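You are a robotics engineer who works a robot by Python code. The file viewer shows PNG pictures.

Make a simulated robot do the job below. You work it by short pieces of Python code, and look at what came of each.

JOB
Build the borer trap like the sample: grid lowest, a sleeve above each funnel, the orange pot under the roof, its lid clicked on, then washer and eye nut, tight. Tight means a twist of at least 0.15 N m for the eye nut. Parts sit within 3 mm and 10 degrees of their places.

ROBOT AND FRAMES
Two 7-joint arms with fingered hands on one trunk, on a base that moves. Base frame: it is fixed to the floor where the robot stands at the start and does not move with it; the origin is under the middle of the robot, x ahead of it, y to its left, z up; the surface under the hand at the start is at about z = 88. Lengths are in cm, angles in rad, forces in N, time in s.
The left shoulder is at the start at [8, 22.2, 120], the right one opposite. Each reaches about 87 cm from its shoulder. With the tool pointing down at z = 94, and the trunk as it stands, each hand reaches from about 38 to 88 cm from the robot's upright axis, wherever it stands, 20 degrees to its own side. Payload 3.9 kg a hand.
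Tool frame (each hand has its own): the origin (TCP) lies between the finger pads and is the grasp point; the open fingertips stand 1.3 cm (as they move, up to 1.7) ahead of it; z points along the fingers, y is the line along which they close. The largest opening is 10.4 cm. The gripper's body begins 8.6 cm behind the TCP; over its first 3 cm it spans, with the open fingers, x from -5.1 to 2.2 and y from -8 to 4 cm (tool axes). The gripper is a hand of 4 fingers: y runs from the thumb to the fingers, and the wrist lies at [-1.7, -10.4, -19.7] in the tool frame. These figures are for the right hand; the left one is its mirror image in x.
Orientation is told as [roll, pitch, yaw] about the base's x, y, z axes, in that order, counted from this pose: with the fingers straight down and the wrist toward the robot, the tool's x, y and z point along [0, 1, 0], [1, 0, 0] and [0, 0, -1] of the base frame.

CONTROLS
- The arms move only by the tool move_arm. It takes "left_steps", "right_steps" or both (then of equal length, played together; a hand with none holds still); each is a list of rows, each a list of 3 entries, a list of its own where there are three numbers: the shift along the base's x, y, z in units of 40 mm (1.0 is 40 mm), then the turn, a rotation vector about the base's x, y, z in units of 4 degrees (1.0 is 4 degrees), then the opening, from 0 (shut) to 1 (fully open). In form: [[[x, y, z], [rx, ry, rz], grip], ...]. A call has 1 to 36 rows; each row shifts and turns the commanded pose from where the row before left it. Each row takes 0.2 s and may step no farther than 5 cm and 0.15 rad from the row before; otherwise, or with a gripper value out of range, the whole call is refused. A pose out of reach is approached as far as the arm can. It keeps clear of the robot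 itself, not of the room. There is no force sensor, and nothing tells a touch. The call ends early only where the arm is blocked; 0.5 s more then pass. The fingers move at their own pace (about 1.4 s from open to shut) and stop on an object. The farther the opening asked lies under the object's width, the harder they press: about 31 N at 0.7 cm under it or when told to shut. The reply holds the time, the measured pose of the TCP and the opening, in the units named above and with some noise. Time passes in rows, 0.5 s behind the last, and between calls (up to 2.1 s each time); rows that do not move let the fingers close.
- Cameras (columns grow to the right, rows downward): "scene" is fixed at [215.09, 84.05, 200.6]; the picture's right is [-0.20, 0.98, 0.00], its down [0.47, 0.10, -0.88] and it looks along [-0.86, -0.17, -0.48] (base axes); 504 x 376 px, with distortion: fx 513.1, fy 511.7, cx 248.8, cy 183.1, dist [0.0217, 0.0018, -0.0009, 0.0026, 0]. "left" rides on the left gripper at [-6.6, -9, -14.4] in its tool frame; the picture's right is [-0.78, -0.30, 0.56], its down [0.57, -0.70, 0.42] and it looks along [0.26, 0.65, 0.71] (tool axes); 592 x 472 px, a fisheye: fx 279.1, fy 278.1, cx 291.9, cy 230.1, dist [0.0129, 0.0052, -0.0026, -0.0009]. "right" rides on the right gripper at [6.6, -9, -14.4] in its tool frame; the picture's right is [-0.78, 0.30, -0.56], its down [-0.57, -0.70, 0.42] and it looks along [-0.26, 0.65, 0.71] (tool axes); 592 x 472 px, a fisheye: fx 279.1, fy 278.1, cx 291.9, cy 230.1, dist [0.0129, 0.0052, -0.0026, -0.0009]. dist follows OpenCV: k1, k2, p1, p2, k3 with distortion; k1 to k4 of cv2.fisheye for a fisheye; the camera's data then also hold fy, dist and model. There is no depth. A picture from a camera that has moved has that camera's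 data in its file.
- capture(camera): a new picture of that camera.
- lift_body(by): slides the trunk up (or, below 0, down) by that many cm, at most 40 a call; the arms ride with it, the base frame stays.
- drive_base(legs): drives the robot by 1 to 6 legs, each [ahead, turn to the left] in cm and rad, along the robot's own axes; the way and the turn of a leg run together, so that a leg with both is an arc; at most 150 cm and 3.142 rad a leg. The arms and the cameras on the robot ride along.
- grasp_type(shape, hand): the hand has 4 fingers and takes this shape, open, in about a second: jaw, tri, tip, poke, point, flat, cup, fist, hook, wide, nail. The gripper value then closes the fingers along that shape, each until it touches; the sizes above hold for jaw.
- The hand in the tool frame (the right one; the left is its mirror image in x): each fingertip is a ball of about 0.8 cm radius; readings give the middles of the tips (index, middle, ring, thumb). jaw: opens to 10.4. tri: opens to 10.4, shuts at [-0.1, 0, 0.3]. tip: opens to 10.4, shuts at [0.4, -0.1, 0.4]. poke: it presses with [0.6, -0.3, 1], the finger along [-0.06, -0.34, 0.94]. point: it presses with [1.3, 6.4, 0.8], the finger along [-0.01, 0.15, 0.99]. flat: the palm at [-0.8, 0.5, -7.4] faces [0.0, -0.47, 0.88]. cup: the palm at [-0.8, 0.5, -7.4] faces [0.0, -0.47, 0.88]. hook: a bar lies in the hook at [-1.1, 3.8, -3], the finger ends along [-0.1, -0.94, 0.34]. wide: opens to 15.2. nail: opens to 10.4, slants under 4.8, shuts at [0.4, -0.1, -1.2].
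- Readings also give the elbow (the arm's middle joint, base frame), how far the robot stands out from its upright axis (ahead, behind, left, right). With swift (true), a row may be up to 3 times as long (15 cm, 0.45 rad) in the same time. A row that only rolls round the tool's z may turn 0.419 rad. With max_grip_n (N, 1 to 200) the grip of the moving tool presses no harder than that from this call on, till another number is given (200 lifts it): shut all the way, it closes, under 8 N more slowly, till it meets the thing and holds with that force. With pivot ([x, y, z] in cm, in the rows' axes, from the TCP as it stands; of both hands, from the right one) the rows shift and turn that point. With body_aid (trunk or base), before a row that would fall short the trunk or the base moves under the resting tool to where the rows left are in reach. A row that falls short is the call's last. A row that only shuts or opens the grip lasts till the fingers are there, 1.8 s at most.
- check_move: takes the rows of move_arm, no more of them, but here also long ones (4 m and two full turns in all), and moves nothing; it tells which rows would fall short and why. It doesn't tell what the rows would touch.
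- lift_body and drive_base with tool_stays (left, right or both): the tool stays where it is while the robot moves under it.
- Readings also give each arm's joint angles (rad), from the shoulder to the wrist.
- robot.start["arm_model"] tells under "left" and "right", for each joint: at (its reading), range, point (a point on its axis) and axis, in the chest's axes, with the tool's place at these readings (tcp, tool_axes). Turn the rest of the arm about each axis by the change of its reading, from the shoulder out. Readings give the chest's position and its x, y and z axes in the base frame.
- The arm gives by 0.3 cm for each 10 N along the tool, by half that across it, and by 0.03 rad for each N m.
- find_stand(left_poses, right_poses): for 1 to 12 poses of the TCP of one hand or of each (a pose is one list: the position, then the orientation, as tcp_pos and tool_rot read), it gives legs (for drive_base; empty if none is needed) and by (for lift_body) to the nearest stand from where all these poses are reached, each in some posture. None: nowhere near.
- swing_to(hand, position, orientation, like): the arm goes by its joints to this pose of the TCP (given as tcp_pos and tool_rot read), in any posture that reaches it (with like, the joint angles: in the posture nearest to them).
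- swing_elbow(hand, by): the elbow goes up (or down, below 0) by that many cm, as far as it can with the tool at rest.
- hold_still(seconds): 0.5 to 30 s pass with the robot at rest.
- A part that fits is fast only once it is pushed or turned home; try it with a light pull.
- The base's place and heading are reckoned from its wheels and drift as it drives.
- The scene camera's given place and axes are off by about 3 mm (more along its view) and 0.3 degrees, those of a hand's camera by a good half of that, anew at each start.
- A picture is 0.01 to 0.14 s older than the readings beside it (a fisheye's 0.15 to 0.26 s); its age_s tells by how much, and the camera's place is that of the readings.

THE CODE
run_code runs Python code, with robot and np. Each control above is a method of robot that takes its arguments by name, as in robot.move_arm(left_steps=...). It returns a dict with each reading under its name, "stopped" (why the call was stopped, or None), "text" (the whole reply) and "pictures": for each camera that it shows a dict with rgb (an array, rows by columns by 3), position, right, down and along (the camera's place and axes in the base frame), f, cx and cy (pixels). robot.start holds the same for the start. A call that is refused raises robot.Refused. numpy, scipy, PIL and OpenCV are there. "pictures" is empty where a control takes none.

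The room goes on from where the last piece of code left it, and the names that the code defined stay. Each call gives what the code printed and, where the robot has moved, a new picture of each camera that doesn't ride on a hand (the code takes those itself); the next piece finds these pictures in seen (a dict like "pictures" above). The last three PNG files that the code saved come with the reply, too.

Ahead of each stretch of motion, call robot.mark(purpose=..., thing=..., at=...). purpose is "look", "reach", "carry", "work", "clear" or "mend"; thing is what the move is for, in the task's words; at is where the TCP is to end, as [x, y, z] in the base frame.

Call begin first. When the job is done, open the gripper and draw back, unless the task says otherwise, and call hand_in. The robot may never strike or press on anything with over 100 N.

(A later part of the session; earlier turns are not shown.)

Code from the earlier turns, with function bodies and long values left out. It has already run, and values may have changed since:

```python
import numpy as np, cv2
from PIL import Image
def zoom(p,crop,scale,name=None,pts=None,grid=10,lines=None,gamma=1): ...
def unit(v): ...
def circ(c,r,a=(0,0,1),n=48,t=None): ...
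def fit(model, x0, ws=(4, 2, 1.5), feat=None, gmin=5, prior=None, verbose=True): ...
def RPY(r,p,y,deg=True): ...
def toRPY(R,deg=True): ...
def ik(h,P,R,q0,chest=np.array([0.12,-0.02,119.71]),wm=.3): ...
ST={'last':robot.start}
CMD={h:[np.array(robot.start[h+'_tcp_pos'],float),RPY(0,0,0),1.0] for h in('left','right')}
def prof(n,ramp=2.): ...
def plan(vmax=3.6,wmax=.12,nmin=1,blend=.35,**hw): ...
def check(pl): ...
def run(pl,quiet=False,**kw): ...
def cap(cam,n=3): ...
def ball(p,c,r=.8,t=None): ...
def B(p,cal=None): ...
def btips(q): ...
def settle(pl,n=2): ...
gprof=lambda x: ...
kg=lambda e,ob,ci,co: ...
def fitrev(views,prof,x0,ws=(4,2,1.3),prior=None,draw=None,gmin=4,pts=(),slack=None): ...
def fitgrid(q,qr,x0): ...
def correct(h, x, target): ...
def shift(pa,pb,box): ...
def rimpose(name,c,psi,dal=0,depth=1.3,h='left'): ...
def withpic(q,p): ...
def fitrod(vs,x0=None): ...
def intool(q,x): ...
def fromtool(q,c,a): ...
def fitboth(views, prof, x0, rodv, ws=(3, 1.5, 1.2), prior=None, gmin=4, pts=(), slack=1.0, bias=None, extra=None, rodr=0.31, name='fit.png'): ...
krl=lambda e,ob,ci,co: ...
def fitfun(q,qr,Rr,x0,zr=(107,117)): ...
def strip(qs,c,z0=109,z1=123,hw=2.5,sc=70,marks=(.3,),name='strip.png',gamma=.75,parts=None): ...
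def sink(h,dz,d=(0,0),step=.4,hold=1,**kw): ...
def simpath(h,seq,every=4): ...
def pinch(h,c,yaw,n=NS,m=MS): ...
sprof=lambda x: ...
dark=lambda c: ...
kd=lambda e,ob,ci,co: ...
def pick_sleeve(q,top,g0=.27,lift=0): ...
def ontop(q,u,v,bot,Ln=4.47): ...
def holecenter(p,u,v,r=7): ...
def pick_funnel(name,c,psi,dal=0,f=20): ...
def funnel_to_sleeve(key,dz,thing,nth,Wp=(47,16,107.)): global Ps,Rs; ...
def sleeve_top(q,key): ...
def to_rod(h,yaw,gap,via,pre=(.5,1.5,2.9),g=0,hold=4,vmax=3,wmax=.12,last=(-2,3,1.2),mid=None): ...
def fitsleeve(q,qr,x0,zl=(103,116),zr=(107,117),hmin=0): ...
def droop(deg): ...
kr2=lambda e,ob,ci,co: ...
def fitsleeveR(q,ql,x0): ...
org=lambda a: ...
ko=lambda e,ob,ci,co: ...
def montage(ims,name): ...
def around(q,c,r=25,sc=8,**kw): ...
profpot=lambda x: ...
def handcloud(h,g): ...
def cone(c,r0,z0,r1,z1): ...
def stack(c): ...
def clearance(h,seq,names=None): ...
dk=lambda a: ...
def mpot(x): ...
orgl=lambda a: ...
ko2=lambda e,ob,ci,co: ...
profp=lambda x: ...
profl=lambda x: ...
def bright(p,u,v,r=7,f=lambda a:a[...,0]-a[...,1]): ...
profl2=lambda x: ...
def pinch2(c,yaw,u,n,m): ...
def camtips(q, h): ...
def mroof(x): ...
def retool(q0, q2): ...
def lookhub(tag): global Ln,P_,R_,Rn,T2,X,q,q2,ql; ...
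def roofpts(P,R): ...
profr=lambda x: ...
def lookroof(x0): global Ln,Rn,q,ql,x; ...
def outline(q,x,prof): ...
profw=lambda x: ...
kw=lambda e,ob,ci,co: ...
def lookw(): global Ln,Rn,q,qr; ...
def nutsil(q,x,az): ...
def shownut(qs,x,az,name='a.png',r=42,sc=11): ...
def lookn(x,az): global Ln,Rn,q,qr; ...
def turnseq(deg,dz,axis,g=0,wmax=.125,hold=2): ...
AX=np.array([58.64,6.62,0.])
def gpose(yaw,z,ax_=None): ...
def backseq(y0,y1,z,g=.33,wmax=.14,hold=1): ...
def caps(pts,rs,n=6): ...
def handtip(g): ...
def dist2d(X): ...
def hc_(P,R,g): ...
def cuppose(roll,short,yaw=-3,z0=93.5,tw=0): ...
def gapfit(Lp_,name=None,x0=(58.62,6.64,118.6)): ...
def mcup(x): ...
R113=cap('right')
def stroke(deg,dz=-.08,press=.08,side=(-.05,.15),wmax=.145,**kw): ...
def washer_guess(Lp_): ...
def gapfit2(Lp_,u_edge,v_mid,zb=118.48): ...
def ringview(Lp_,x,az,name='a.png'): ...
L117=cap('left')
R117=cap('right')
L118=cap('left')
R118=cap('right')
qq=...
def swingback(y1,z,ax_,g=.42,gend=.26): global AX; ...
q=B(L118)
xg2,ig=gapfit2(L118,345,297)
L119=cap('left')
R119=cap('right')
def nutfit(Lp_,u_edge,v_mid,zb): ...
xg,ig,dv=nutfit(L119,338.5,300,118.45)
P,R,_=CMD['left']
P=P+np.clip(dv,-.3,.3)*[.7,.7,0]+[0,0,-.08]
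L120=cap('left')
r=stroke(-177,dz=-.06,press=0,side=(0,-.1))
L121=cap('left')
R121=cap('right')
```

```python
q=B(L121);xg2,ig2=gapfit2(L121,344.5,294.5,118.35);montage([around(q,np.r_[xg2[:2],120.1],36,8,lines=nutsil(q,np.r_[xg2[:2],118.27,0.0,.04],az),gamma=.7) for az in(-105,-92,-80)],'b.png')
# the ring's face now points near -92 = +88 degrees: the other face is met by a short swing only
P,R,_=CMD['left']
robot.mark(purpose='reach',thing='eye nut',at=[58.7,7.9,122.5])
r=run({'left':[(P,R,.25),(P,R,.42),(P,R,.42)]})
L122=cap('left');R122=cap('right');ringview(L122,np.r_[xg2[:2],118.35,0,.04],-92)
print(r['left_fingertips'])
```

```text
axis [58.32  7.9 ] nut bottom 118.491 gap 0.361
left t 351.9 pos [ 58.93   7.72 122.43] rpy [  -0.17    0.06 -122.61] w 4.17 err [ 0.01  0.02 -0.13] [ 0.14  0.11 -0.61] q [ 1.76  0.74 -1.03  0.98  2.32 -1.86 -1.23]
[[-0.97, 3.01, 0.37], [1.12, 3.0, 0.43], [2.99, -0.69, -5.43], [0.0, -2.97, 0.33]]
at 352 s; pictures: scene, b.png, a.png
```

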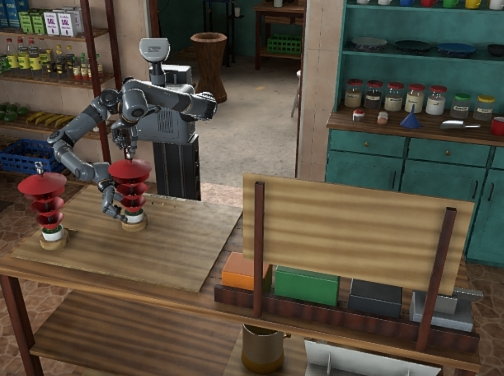

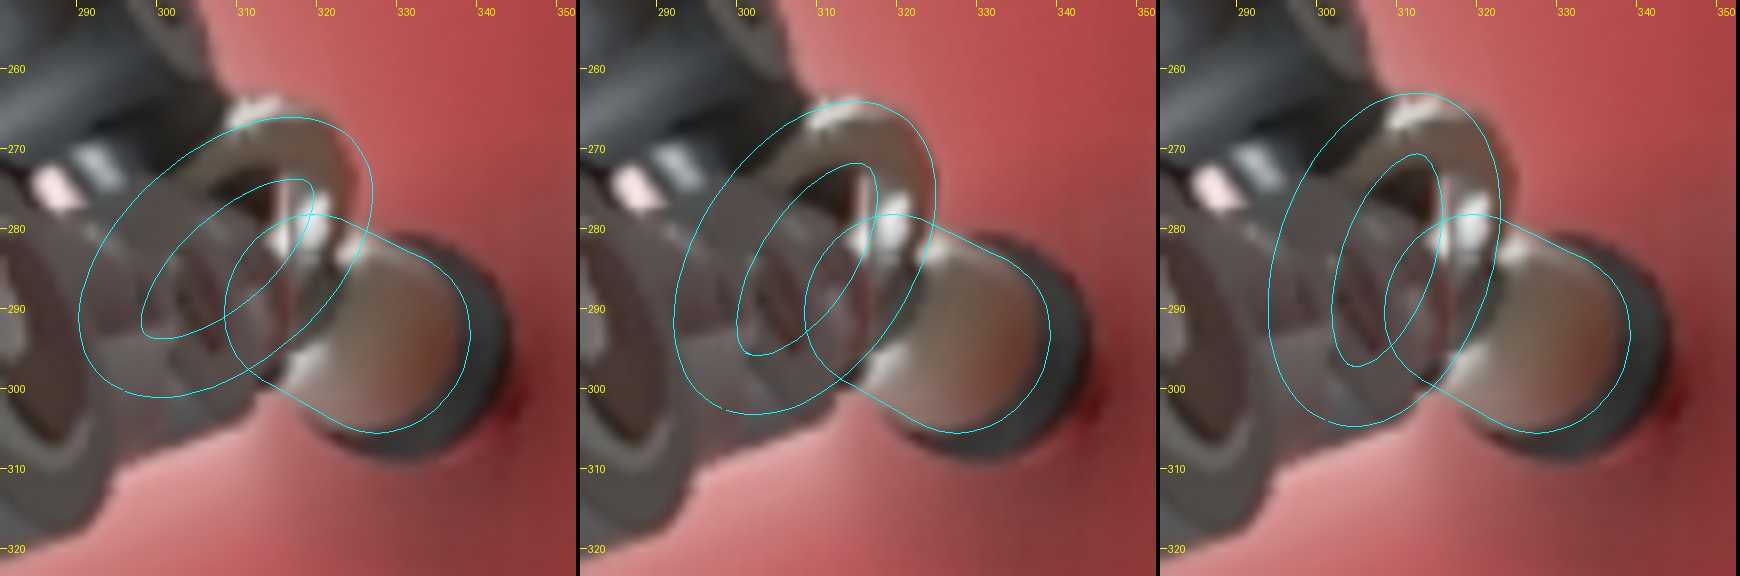

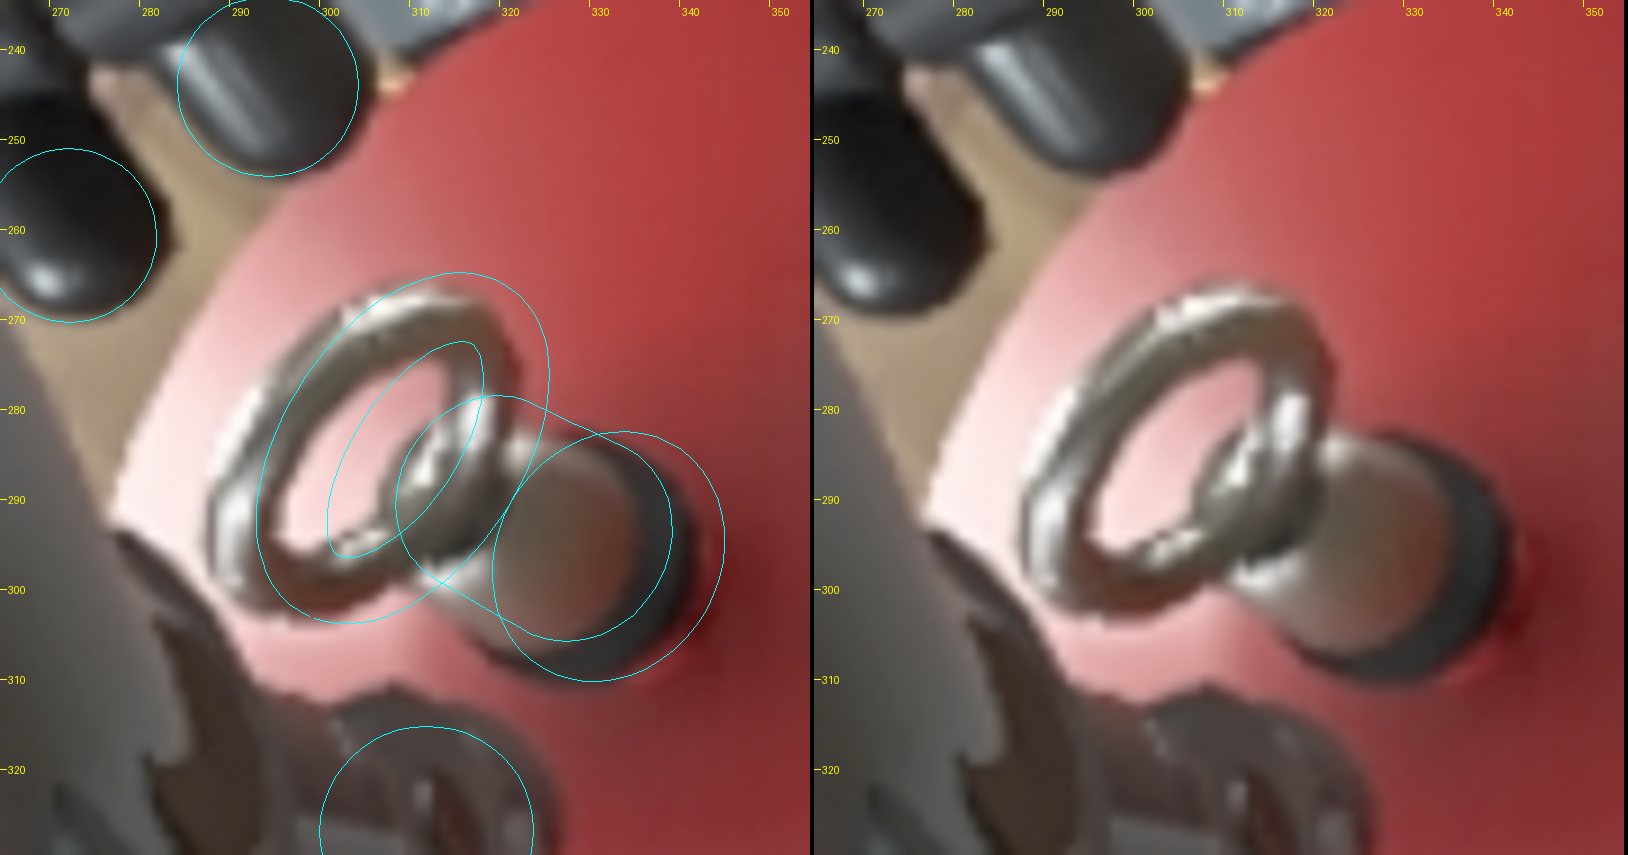

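```python
MG=np.array([-.4,0,0]);P,R,_=CMD['left'];AXc=np.array([58.7,7.3,0])
sv=AX;AX=AXc
a=[(P+[0,0,z],R,.42) for z in(.7,1.5)];s0=list(CMD['left']);CMD['left']=list(a[-1])
b=backseq(-122,-33,124.5,g=.42,wmax=.148,hold=2);CMD['left']=list(b[-1]);c=backseq(-33,62,124.5,g=.3,wmax=.148,hold=2);CMD['left']=s0;AX=sv
ck=check({'left':a+b+c})
if 'every row' in ck['text']:
    Pr,Rr,_=CMD['right'];sq=a+b
    r=run({'left':sq,'right':[(Pr+[0,-.12*min(1,max(0,(i-3)/6)),0],Rr,0) for i in range(len(sq))]})
    L123=cap('left');R123=cap('right')
    r=run({'left':c});L124=cap('left');R124=cap('right')
    montage([zoom(k,(275,245,365,340),7,gamma=.7) for k in(L122,L123,L124)],'a.png')
    montage([zoom(k,(130,150,330,390),3,gamma=.8,grid=20) for k in(R113,R122,R124)],'b.png')
```

```text
rows 33 every row is in reach
left fingertips at the last pose, as now bent (base frame): [[60.5, 9.7, 124.0], [58.8, 10.7, 124.0], [55.4, 8.3, 129.8], [56.9, 4.9, 124.1]]
left t 355.4 pos [ 58.78   7.54 124.69] rpy [ -0.23   0.   -33.75] w 4.19 err [-0.14 -0.1   0.19] [-0.19  0.13 -0.75] q [ 1.98  1.22 -1.42  1.83  1.82 -1.12  0.5 ]
right t 355.4 pos [59.06  4.31 93.24] rpy [51.8   5.73 -7.16] w 5.31 err [ 0.08 -0.12 -0.12] [0.03 0.22 0.16] q [ 0.76  0.81 -0.87  1.69 -2.24  0.62 -1.7 ]
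left t 359.0 pos [ 58.14   7.46 124.5 ] rpy [ 0.11  0.11 61.59] w 3.1 err [-0.21 -0.03  0.  ] [-0.05  0.16 -0.41] q [ 2.27  0.78 -1.74  1.57  1.79 -1.83  2.13]
at 359 s; pictures: scene, a.png, b.png
```

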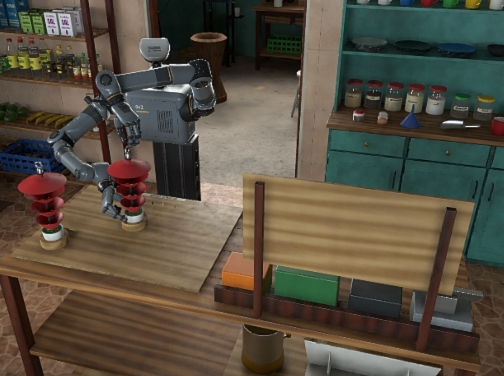

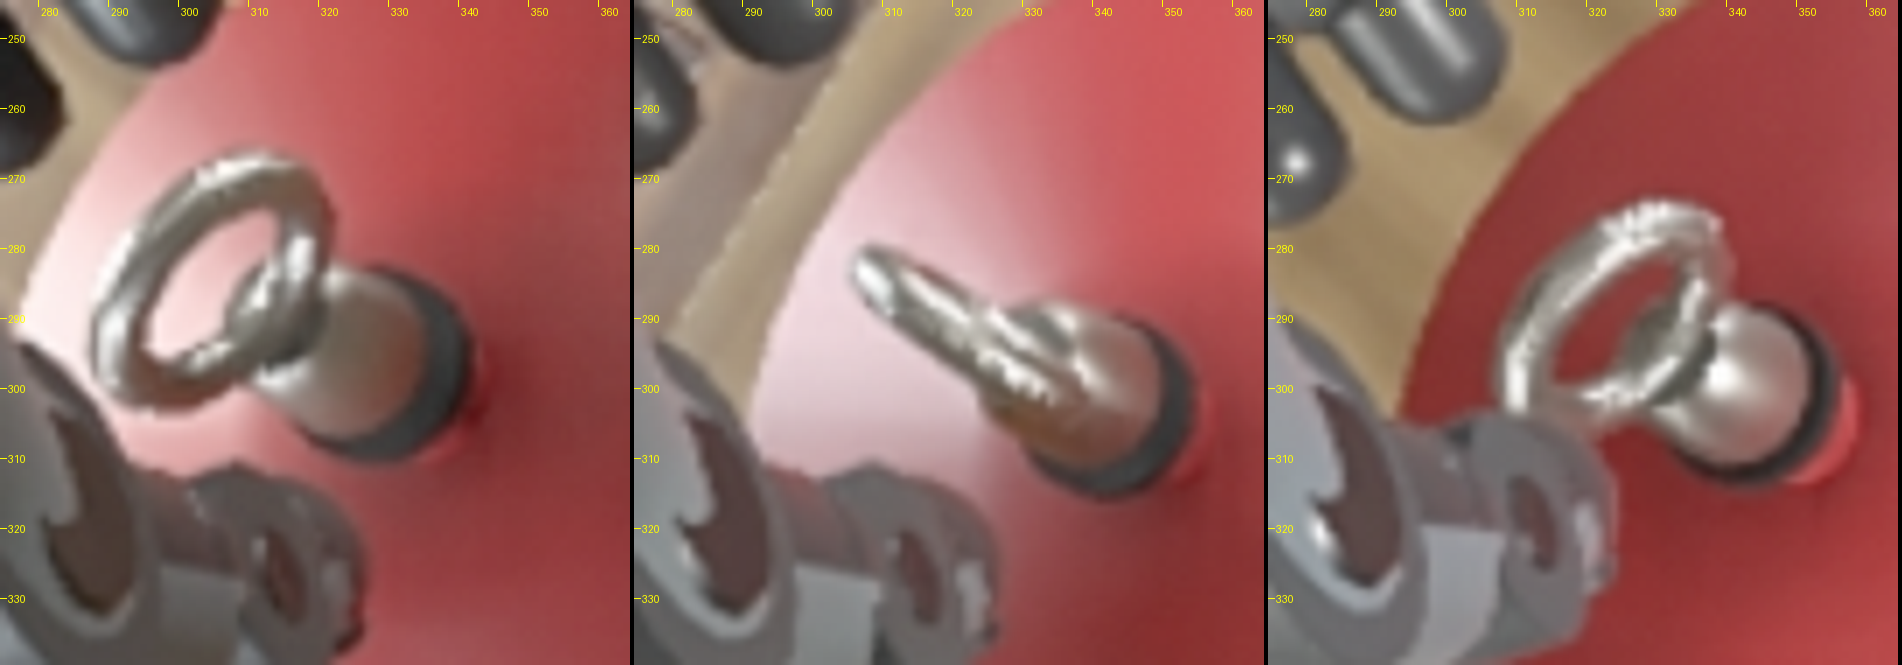

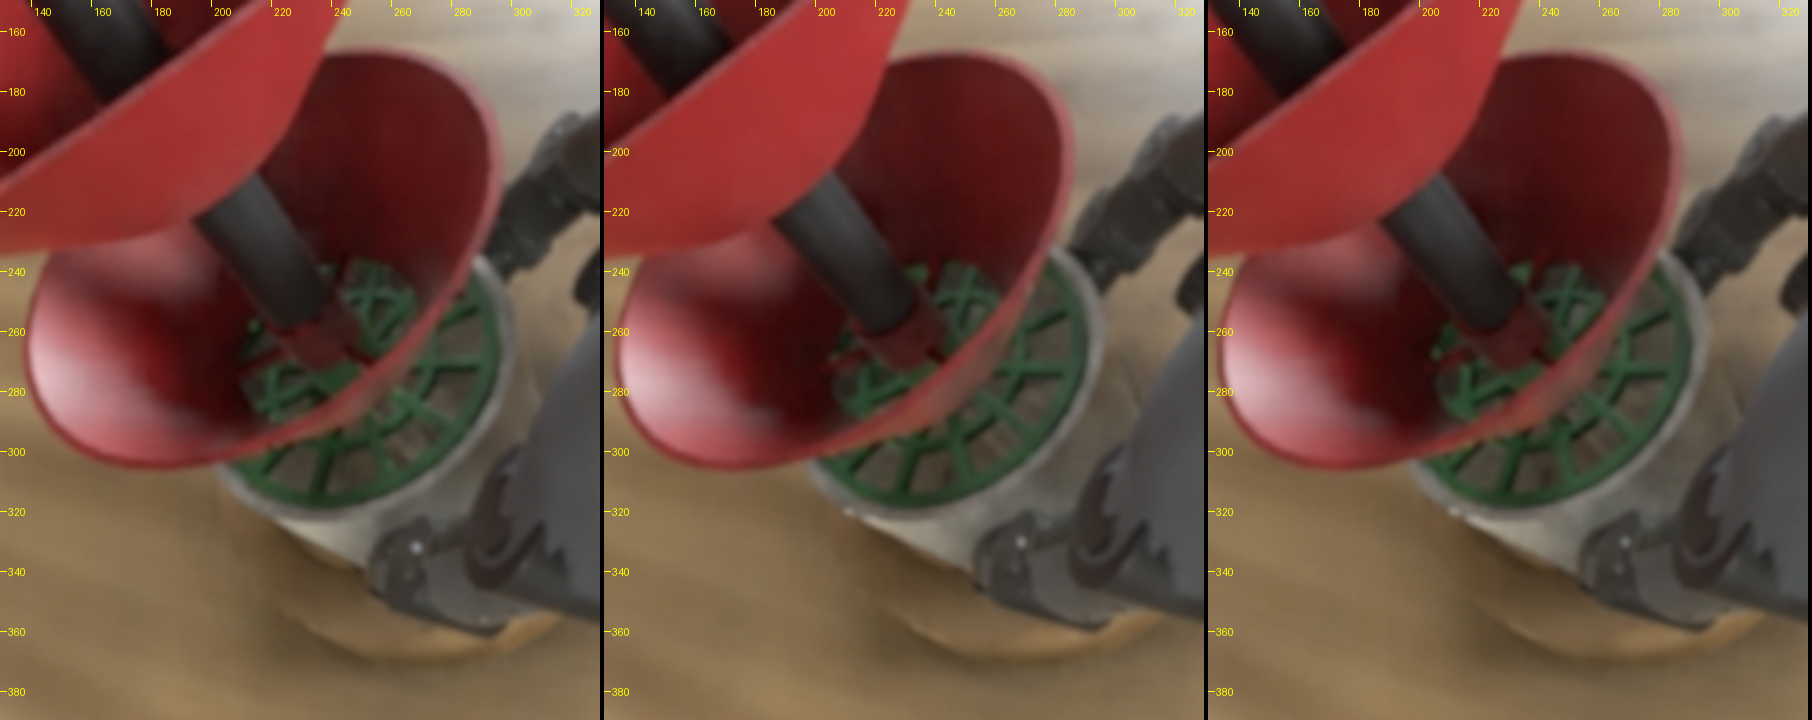

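```python
Lc=cap('left');Rcur=cap('right')
Image.fromarray(Lc['rgb']).resize((1184,944),Image.BICUBIC).save('a.png')
montage([zoom(B(k),(265,235,375,345),5,gamma=.8) for k in (L122,L123,L124)],'b.png')
Image.fromarray(Rcur['rgb']).resize((1184,944),Image.BICUBIC).save('c.png')
print(ST['last']['text'])
```

```text
clock: 359.0
left_tcp_pos: [58.14, 7.46, 124.5]
left_tool_rot: [0.002, 0.002, 1.075]
left_gripper_width: 3.1
left_shape: tri
left_fingertips: [[-0.93, 2.24, 0.46], [1.11, 2.29, 0.44], [2.99, -0.69, -5.43], [-0.07, -2.4, 0.29]]
left_joint angles: [2.274, 0.777, -1.738, 1.571, 1.792, -1.831, 2.128]
left_elbow: [29.45, 26.27, 142.43]
right_tcp_pos: [59.06, 4.3, 93.23]
right_tool_rot: [0.904, 0.1, -0.125]
right_gripper_width: 5.27
right_shape: tip
right_fingertips: [[0.95, 3.12, 0.38], [-1.1, -0.19, -5.71], [-3.02, -0.49, -6.36], [-0.13, -3.84, 0.24]]
right_joint angles: [0.757, 0.81, -0.866, 1.686, -2.244, 0.621, -1.696]
right_elbow: [27.7, -39.1, 106.82]
left joints allow a turn about the tool's z of: [3.316, -0.698]
trunk travel left (down, up): [-65.0, 29.0]
robot x, y, heading: [0.36, -0.02, -0.003]
stands out: [64.4, 23.5, 33.6, 46.8]
chest position: [-0.01, -0.11, 119.67]
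chest axes: [[1.0, 0.0, -0.0002], [0.0, 1.0, 0.0004], [0.0002, -0.0004, 1.0]]
at 359 s; pictures: a.png, b.png, c.png
```

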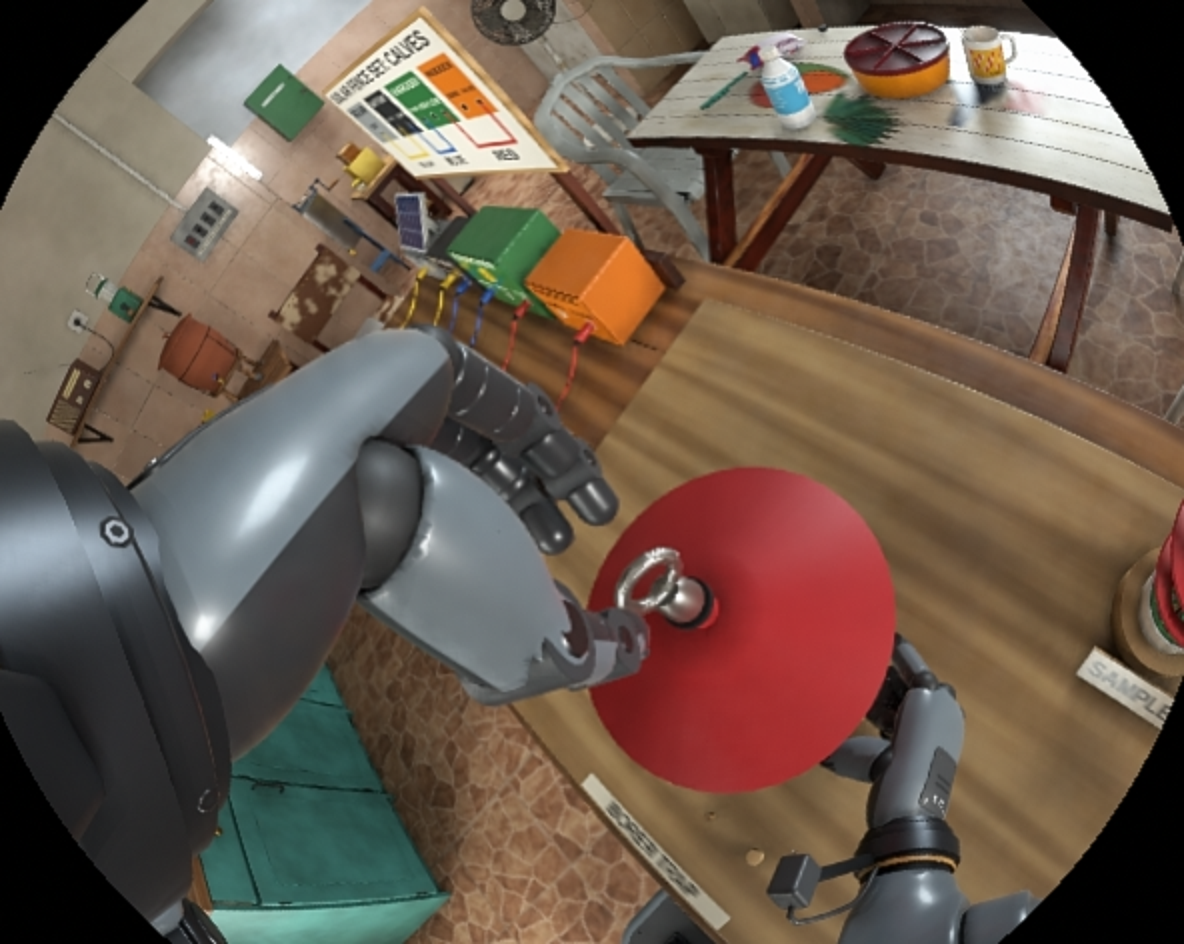

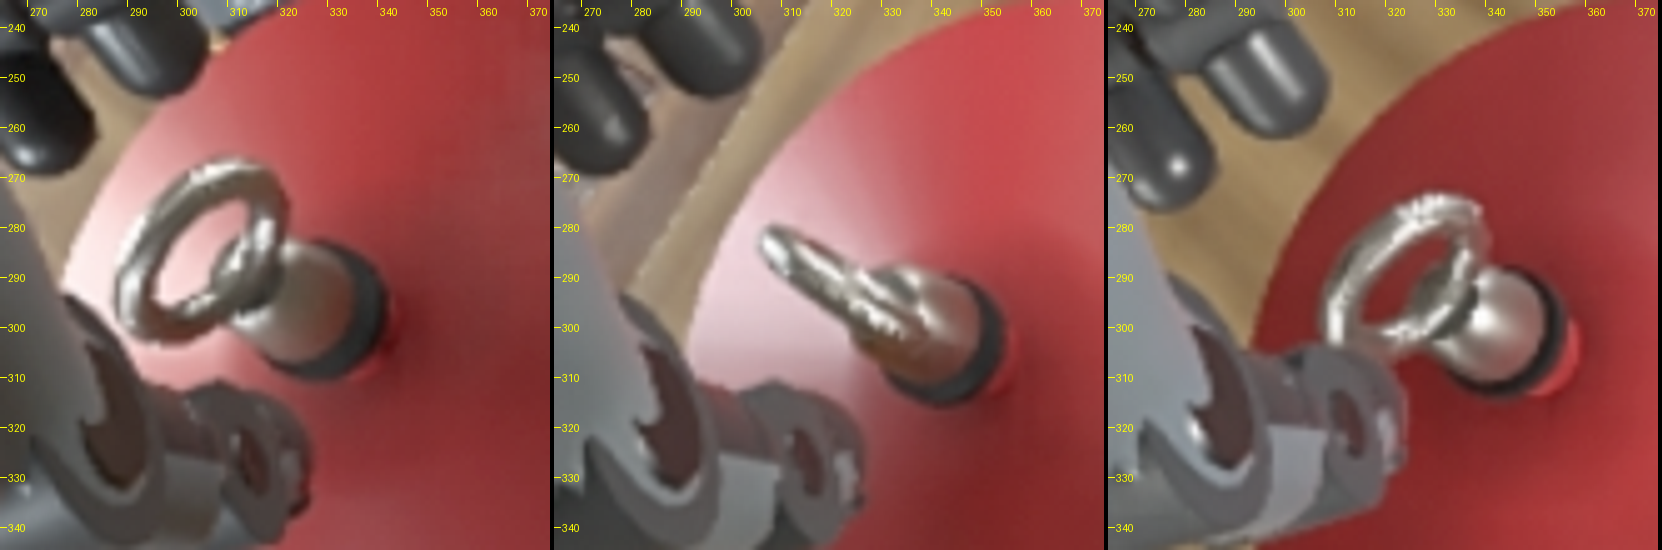

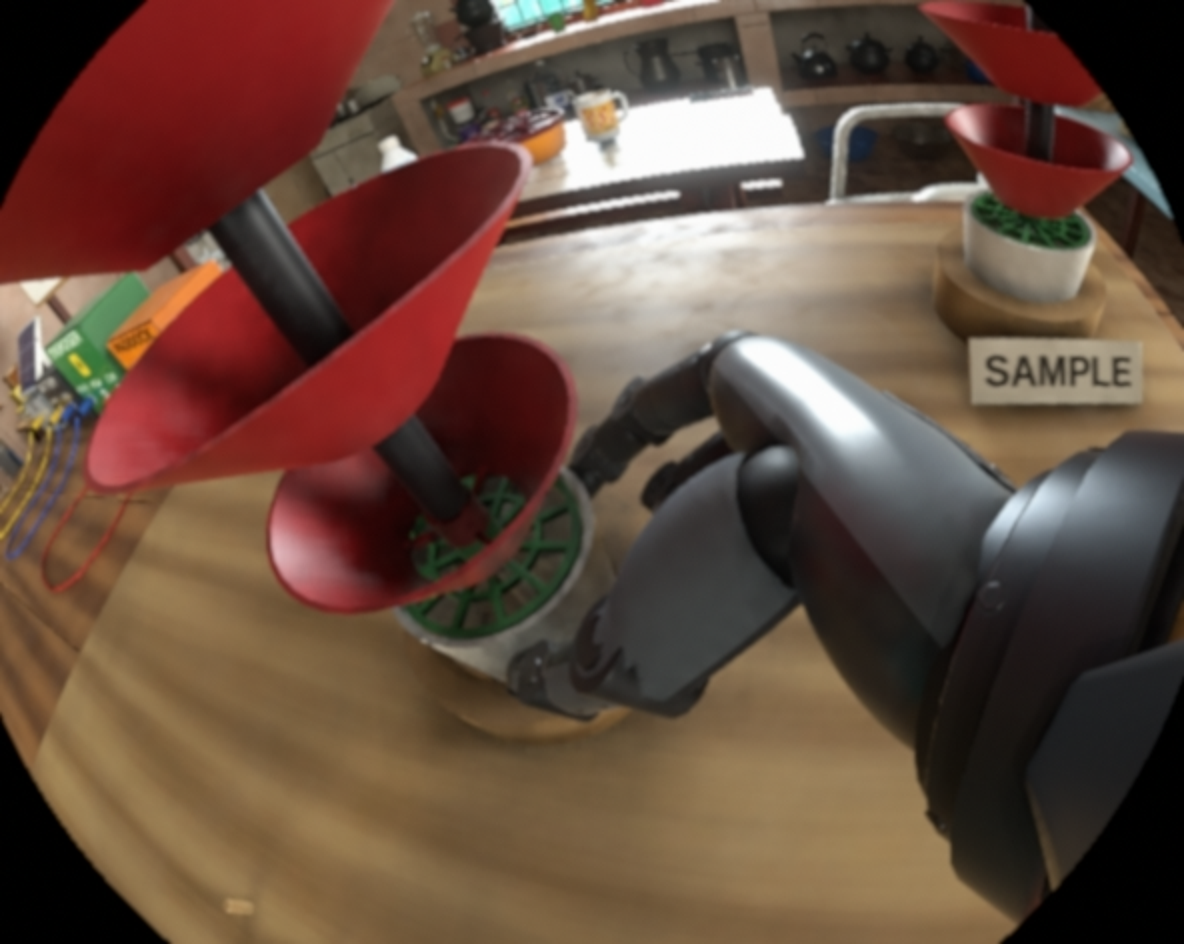

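```python
ims=[]
for k,(ue,vm) in zip((L122,L123,L124),((341.5,297),(354.5,304),(356,301))):
    x,im=gapfit2(k,ue,vm,zb=118.35);print(x)
    q=B(k)
    ims.append(around(q,x[:3],25,10,lines=[circ(x[:3],.87),circ(np.r_[x[3:5],117.78],1.1),circ(np.r_[x[3:5],118.13],1.1)],gamma=.7))
montage(ims,'a.png')
```

```text
axis [58.52  7.75] nut bottom 118.502 gap 0.372
[ 58.52   7.75 118.5   58.52   7.75]
axis [58.71  7.15] nut bottom 118.391 gap 0.261
[ 58.71   7.15 118.39  58.71   7.16]
axis [58.72  7.31] nut bottom 118.199 gap 0.069
[ 58.72   7.31 118.2   58.72   7.31]
at 359 s; pictures: a.png
```

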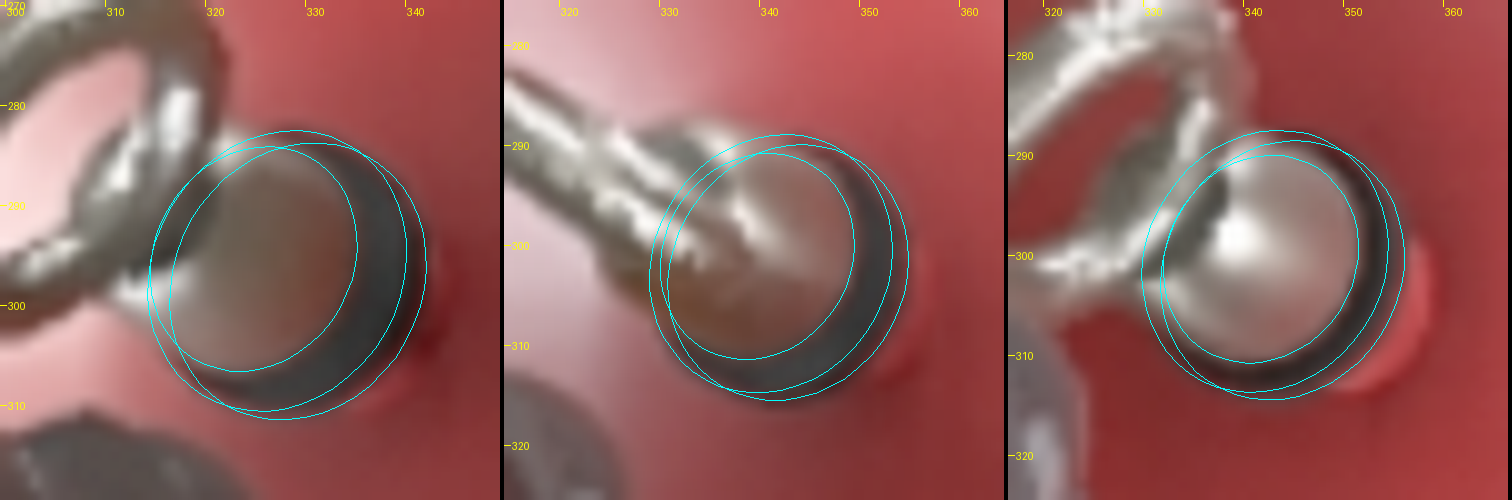

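```python
def ringfit(qs,x0,az0,free_z=True):
    def model(x):
        o=[]
        for q in qs:
            ln=nutsil(q,[x[0],x[1],x[2]-.08,0,.04],x[3])
            cl=(ln[0]+ln[1])/2;keep=cl[:,2]>x[2]+2.5
            idx=np.where(keep)[0]
            # contiguous upper arc
            if keep[0] and keep[-1]:
                j=np.where(~keep)[0];idx=np.r_[np.arange(j[-1]+1,len(keep)-1),np.arange(0,j[0])]
            o+=[(q,ln[0][idx]),(q,ln[1][idx])]
        return o
    x=fit(model,np.r_[x0,az0],ws=(2.5,1.5,1.2),prior=lambda x:(x[2]-x0[2])/(.3 if free_z else .005))
    return x,model(x)
ims=[]
for k,x0 in ((L122,(58.52,7.75,118.35)),(L124,(58.72,7.31,118.35)),(Lc,(58.72,7.31,118.35))):
    q=B(k);x,m=ringfit([q],x0,84,free_z=False);print(x, 'tool',q['R'].T@(np.r_[x[:2],x[2]+2.92]+[0,.12,0]-q['P']),q['P'])
    ims.append(around(q,x[:3]+[0,0,2],32,8,lines=[mm[1] for mm in m]+[circ(x[:3],.87)],gamma=.8))
montage(ims,'a.png')
```

```text
n 84 med res 0.34
[ 58.53   7.64 118.35  82.05] tool [-0.27  0.16  1.15] [ 58.84   7.75 122.42]
Traceback (most recent call last):
  File "code178", line 17, in <module>
    q=B(k);x,m=ringfit([q],x0,84,free_z=False);print(x, 'tool',q['R'].T@(np.r_[x[:2],x[2]+2.92]+[0,.12,0]-q['P']),q['P'])
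               ~~~~~~~^^^^^^^^^^^^^^^^^^^^^^^^
  File "code178", line 13, in ringfit
    x=fit(model,np.r_[x0,az0],ws=(2.5,1.5,1.2),prior=lambda x:(x[2]-x0[2])/(.3 if free_z else .005))
  File "code6", line 35, in fit
    r=least_squares(res,x,loss='soft_l1',f_scale=.3);x=r.x
  File "code6", line 32, in res
    o=[(((proj(m[0],m[1])-e)*N).sum(1))[g>gmin] for m,(e,N,g) in zip(model(x),obs)]
          ~~~~~~~~~~~~~~~^~
ValueError: operands could not be broadcast together with shapes (44,2) (45,2)
at 359 s; pictures: none, as the robot has not moved
```

```python
def ringarc(q,c,az,tl=(0,.04),lo=-25,hi=205,n=47):
    a=unit([tl[0],tl[1],1.]);nn=np.array([np.cos(np.radians(az)),np.sin(np.radians(az)),0]);nn=unit(nn-a*(nn@a));e=np.cross(nn,a)
    t=np.radians(np.linspace(lo,hi,n));cl=np.array(c)+1.17*(np.cos(t)[:,None]*e+np.sin(t)[:,None]*a)
    tg=np.gradient(cl,axis=0);v=cl-q['position'];s=np.cross(tg,v);s/=np.linalg.norm(s,axis=1)[:,None]
    return [cl+.25*s,cl-.25*s]
def ringfit(qs,c0,az0,sz=.005,**kw):
    model=lambda x:[(q,l) for q in qs for l in ringarc(q,x[:3],x[3],**kw)]
    x=fit(model,np.r_[c0,az0],ws=(2.5,1.5,1.2),prior=lambda x:(x[2]-c0[2])/sz)
    return x,model(x)
ims=[]
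for k,x0 in ((L122,(58.52,7.8,121.27)),(L124,(58.72,7.4,121.27)),(Lc,(58.72,7.4,121.27))):
    q=B(k);x,m=ringfit([q],x0,84);print(x, 'tool',q['R'].T@(x[:3]-q['P']),q['P'],q['position'])
    ims.append(around(q,x[:3]-[0,0,1],32,8,lines=[mm[1] for mm in m]+[circ(x[:3]-[0,.12,2.92],.87)],gamma=.8))
montage(ims,'a.png')
x,m=ringfit([B(L122),B(L124)],(58.6,7.6,121.27),84,sz=1);print('joint',x)
```

```text
n 89 med res 0.34
[ 58.53   7.76 121.27  81.94] tool [-0.27  0.16  1.15] [ 58.84   7.75 122.42] [ 58.08  18.67 136.44]
   n 78 med res 0.39
[ 58.83   7.32 121.27  81.69] tool [-0.69  0.19  3.18] [ 58.15   7.49 124.45] [ 59.76  -3.36 138.46]
   n 78 med res 0.39
[ 58.83   7.32 121.27  81.69] tool [-0.69  0.19  3.18] [ 58.15   7.49 124.45] [ 59.76  -3.36 138.46]
   n 145 med res 0.42
joint [ 58.53   7.59 121.04  82.39]
at 359 s; pictures: a.png
```

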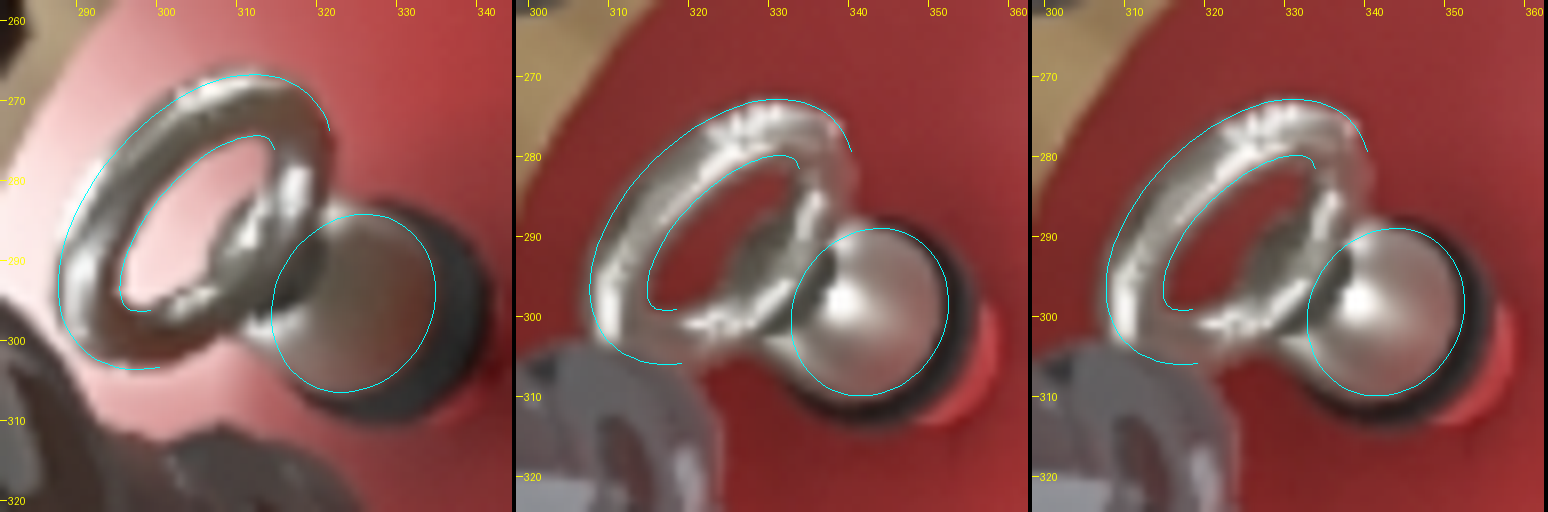

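```python
P,R,_=CMD['left']
Pt=np.array([58.56,7.58,121.9])
robot.mark(purpose='reach',thing='eye nut',at=[float(v) for v in Pt])
pl=settle(plan(vmax=1.0,left=[(np.r_[Pt[:2],123.6],R,.24),(Pt,R,.19)]),2)
run(pl,max_grip_n=40)
L125=cap('left');q=B(L125);x,m=ringfit([q],(58.8,7.4,121.2),82,lo=60,hi=205,n=30);print(x,'tool',q['R'].T@(x[:3]-q['P']));T=btips(q);print(ST['last']['left_fingertips'])
montage([zoom(q,(265,235,355,330),8,lines=[mm[1] for mm in m]+[ball(q,t,.8) for t in T[[0,1,3]]],gamma=.8),zoom(q,(265,235,355,330),8,gamma=.8)],'a.png')
```

```text
left t 360.4 pos [ 58.62   7.62 121.77] rpy [ 0.11  0.11 61.59] w 1.9 err [ 0.06  0.04 -0.13] [-0.05  0.16 -0.41] q [ 2.24  0.78 -1.75  1.62  1.77 -1.8   2.17]
   n 39 med res 0.29
[ 58.89   7.47 121.2   92.18] tool [-0.41 -0.01  0.57]
[[-0.82, 1.78, 0.38], [1.12, 1.82, 0.48], [2.99, -0.69, -5.43], [0.0, -1.81, 0.26]]
at 360 s; pictures: scene, a.png
```

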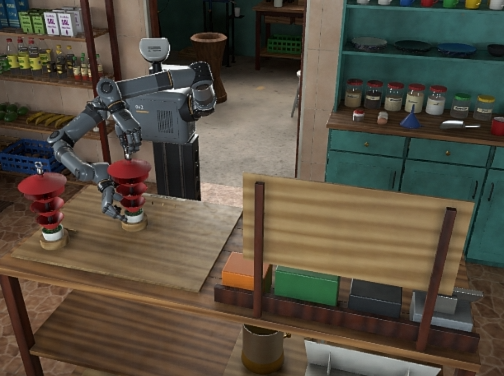

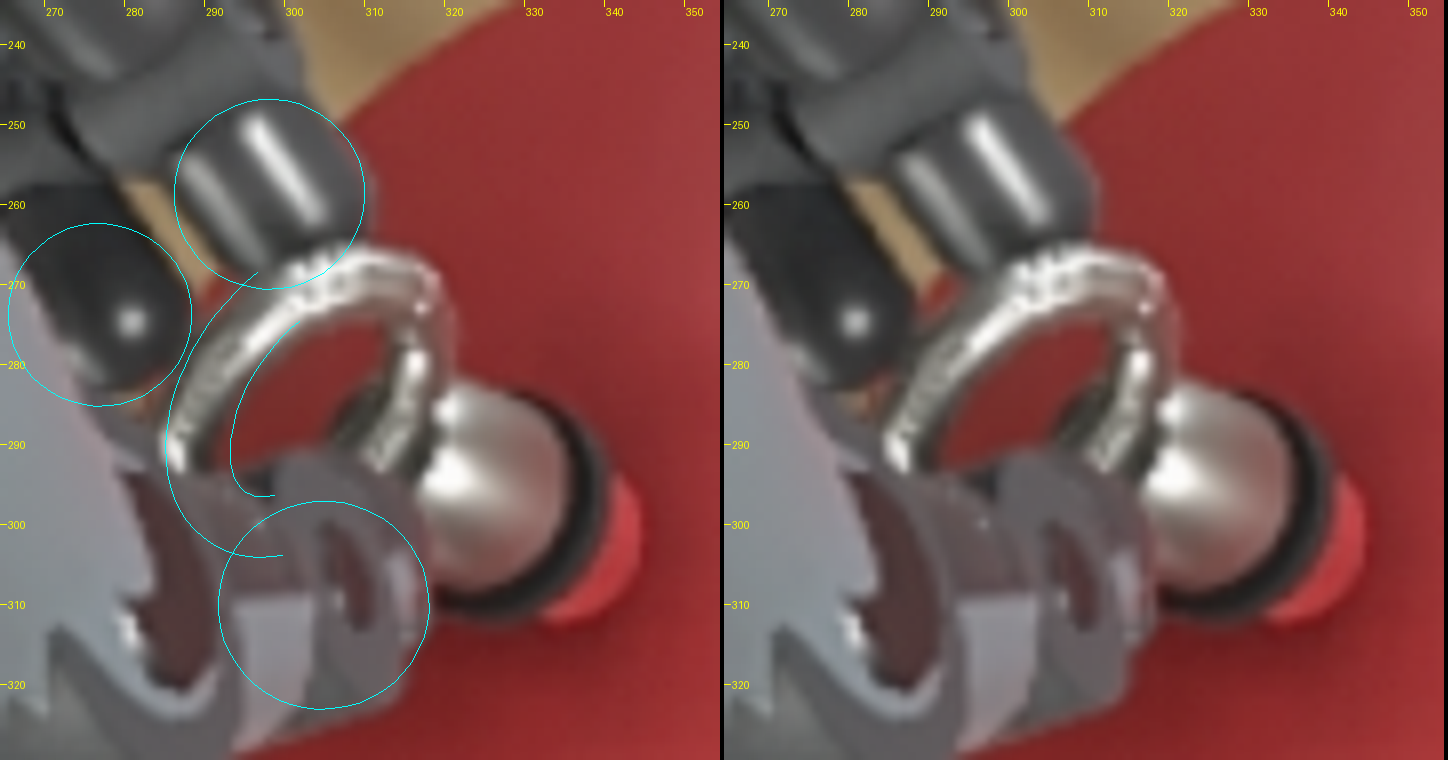

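```python
def ringtool(Lp_,zc=121.2,azoff=20,name='a.png',c_t=(-.4,0.),lo=-25,hi=115):
    q=B(Lp_);yaw=toRPY(q['R'])[2];c0=q['P']+q['R']@np.array([c_t[0],c_t[1],0]);c0[2]=zc
    x,m=ringfit([q],c0,yaw+azoff,lo=lo,hi=hi,n=30,tl=(0,.04));t=q['R'].T@(x[:3]-q['P']);T=btips(q)
    print('ring',x,'tool',t,'lag',round(x[3]-yaw,1))
    im=zoom(q,(265,235,355,330),8,lines=[mm[1] for mm in m]+[ball(q,t_,.8) for t_ in T[[0,1,3]]],gamma=.8)
    if name:montage([im,zoom(q,(265,235,355,330),8,gamma=.8)],name)
    return x,t,im
x,t,_=ringtool(L125)
```

```text
n 44 med res 0.47
ring [ 58.89   7.57 121.2   78.82] tool [-0.35  0.08  0.57] lag 17.2
at 360 s; pictures: a.png
```

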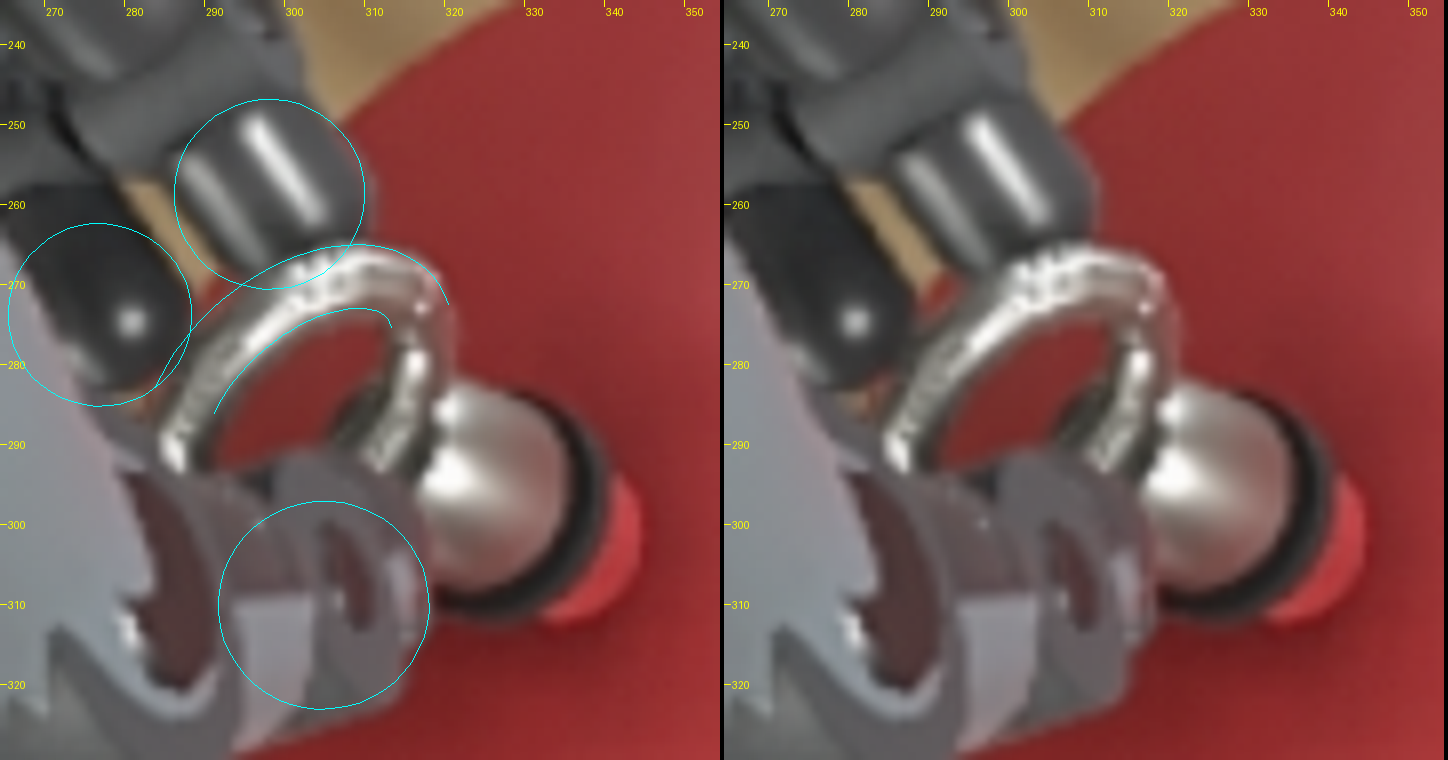

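```python
def pegstroke(deg,side=(0,0),dz=-.04,g=.105,wmax=.14,pre=0,hold=2,**kw):
    P,R,_=CMD['left'];sq=turnseq(deg,dz,P+R@MG,g=g,wmax=wmax,hold=0);n=len(sq);s=prof(n)[0]
    sq=[(p+np.r_[side,0]*s_,R_,gg) for s_,(p,R_,gg) in zip(s,sq)]
    sq=[(P,R,g)]*pre+sq+[sq[-1]]*(hold-1)
    robot.mark(purpose='work',thing='eye nut',at=[float(v) for v in sq[-1][0]])
    return run({'left':sq},**kw)
pegstroke(-92,side=(-.2,-.05),pre=1)
L126=cap('left');print(ST['last']['left_fingertips']);x,t,_=ringtool(L126,azoff=25)
```

```text
left t 364.0 pos [ 58.97   7.78 121.89] rpy [  0.34   0.06 -30.65] w 0.95 err [0.06 0.09 0.03] [ 0.33 -0.12 -0.65] q [ 2.01  1.24 -1.53  1.9   1.76 -1.04  0.6 ]
[[-0.81, 1.38, 0.42], [1.16, 1.09, 0.23], [3.04, -0.74, -5.61], [0.01, -1.03, 0.33]]
   n 48 med res 0.28
ring [ 58.78   7.3  121.2   -6.94] tool [-0.46  0.19  0.69] lag 23.7
at 364 s; pictures: scene, a.png
```

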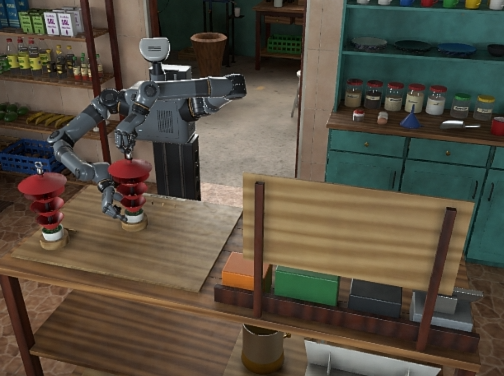

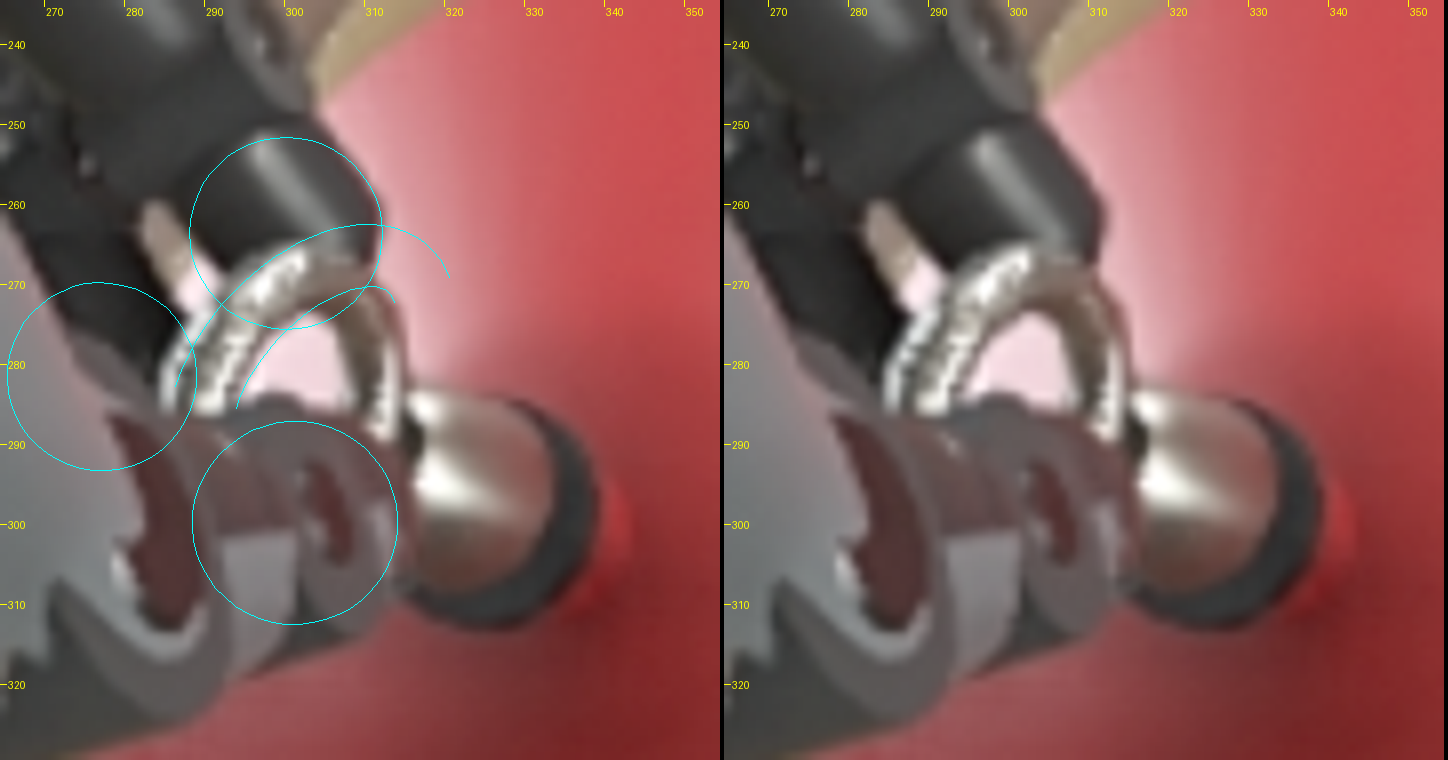

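```python
x,t,_=ringtool(L126,azoff=42,c_t=(-.35,.05),hi=95)
R126=cap('right')
montage([zoom(B(k),(170,190,340,380),4,gamma=.7) for k in (R124,R126)],'b.png')
print(ST['last']['right_fingertips'],ST['last']['right_tcp_pos'],ST['last']['right_tool_rot'])
xg,ig=gapfit2(L126,339.5,298,zb=118.35)
```

```text
n 51 med res 0.15
ring [ 58.79   7.52 121.2    3.42] tool [-0.27  0.08  0.69] lag 34.0
[[0.95, 3.12, 0.38], [-1.1, -0.19, -5.71], [-3.02, -0.49, -6.36], [-0.13, -3.84, 0.24]] [58.84, 4.3, 93.28] [0.903, 0.099, -0.127]
axis [58.73  7.66] nut bottom 118.352 gap 0.222
at 364 s; pictures: a.png, b.png
```

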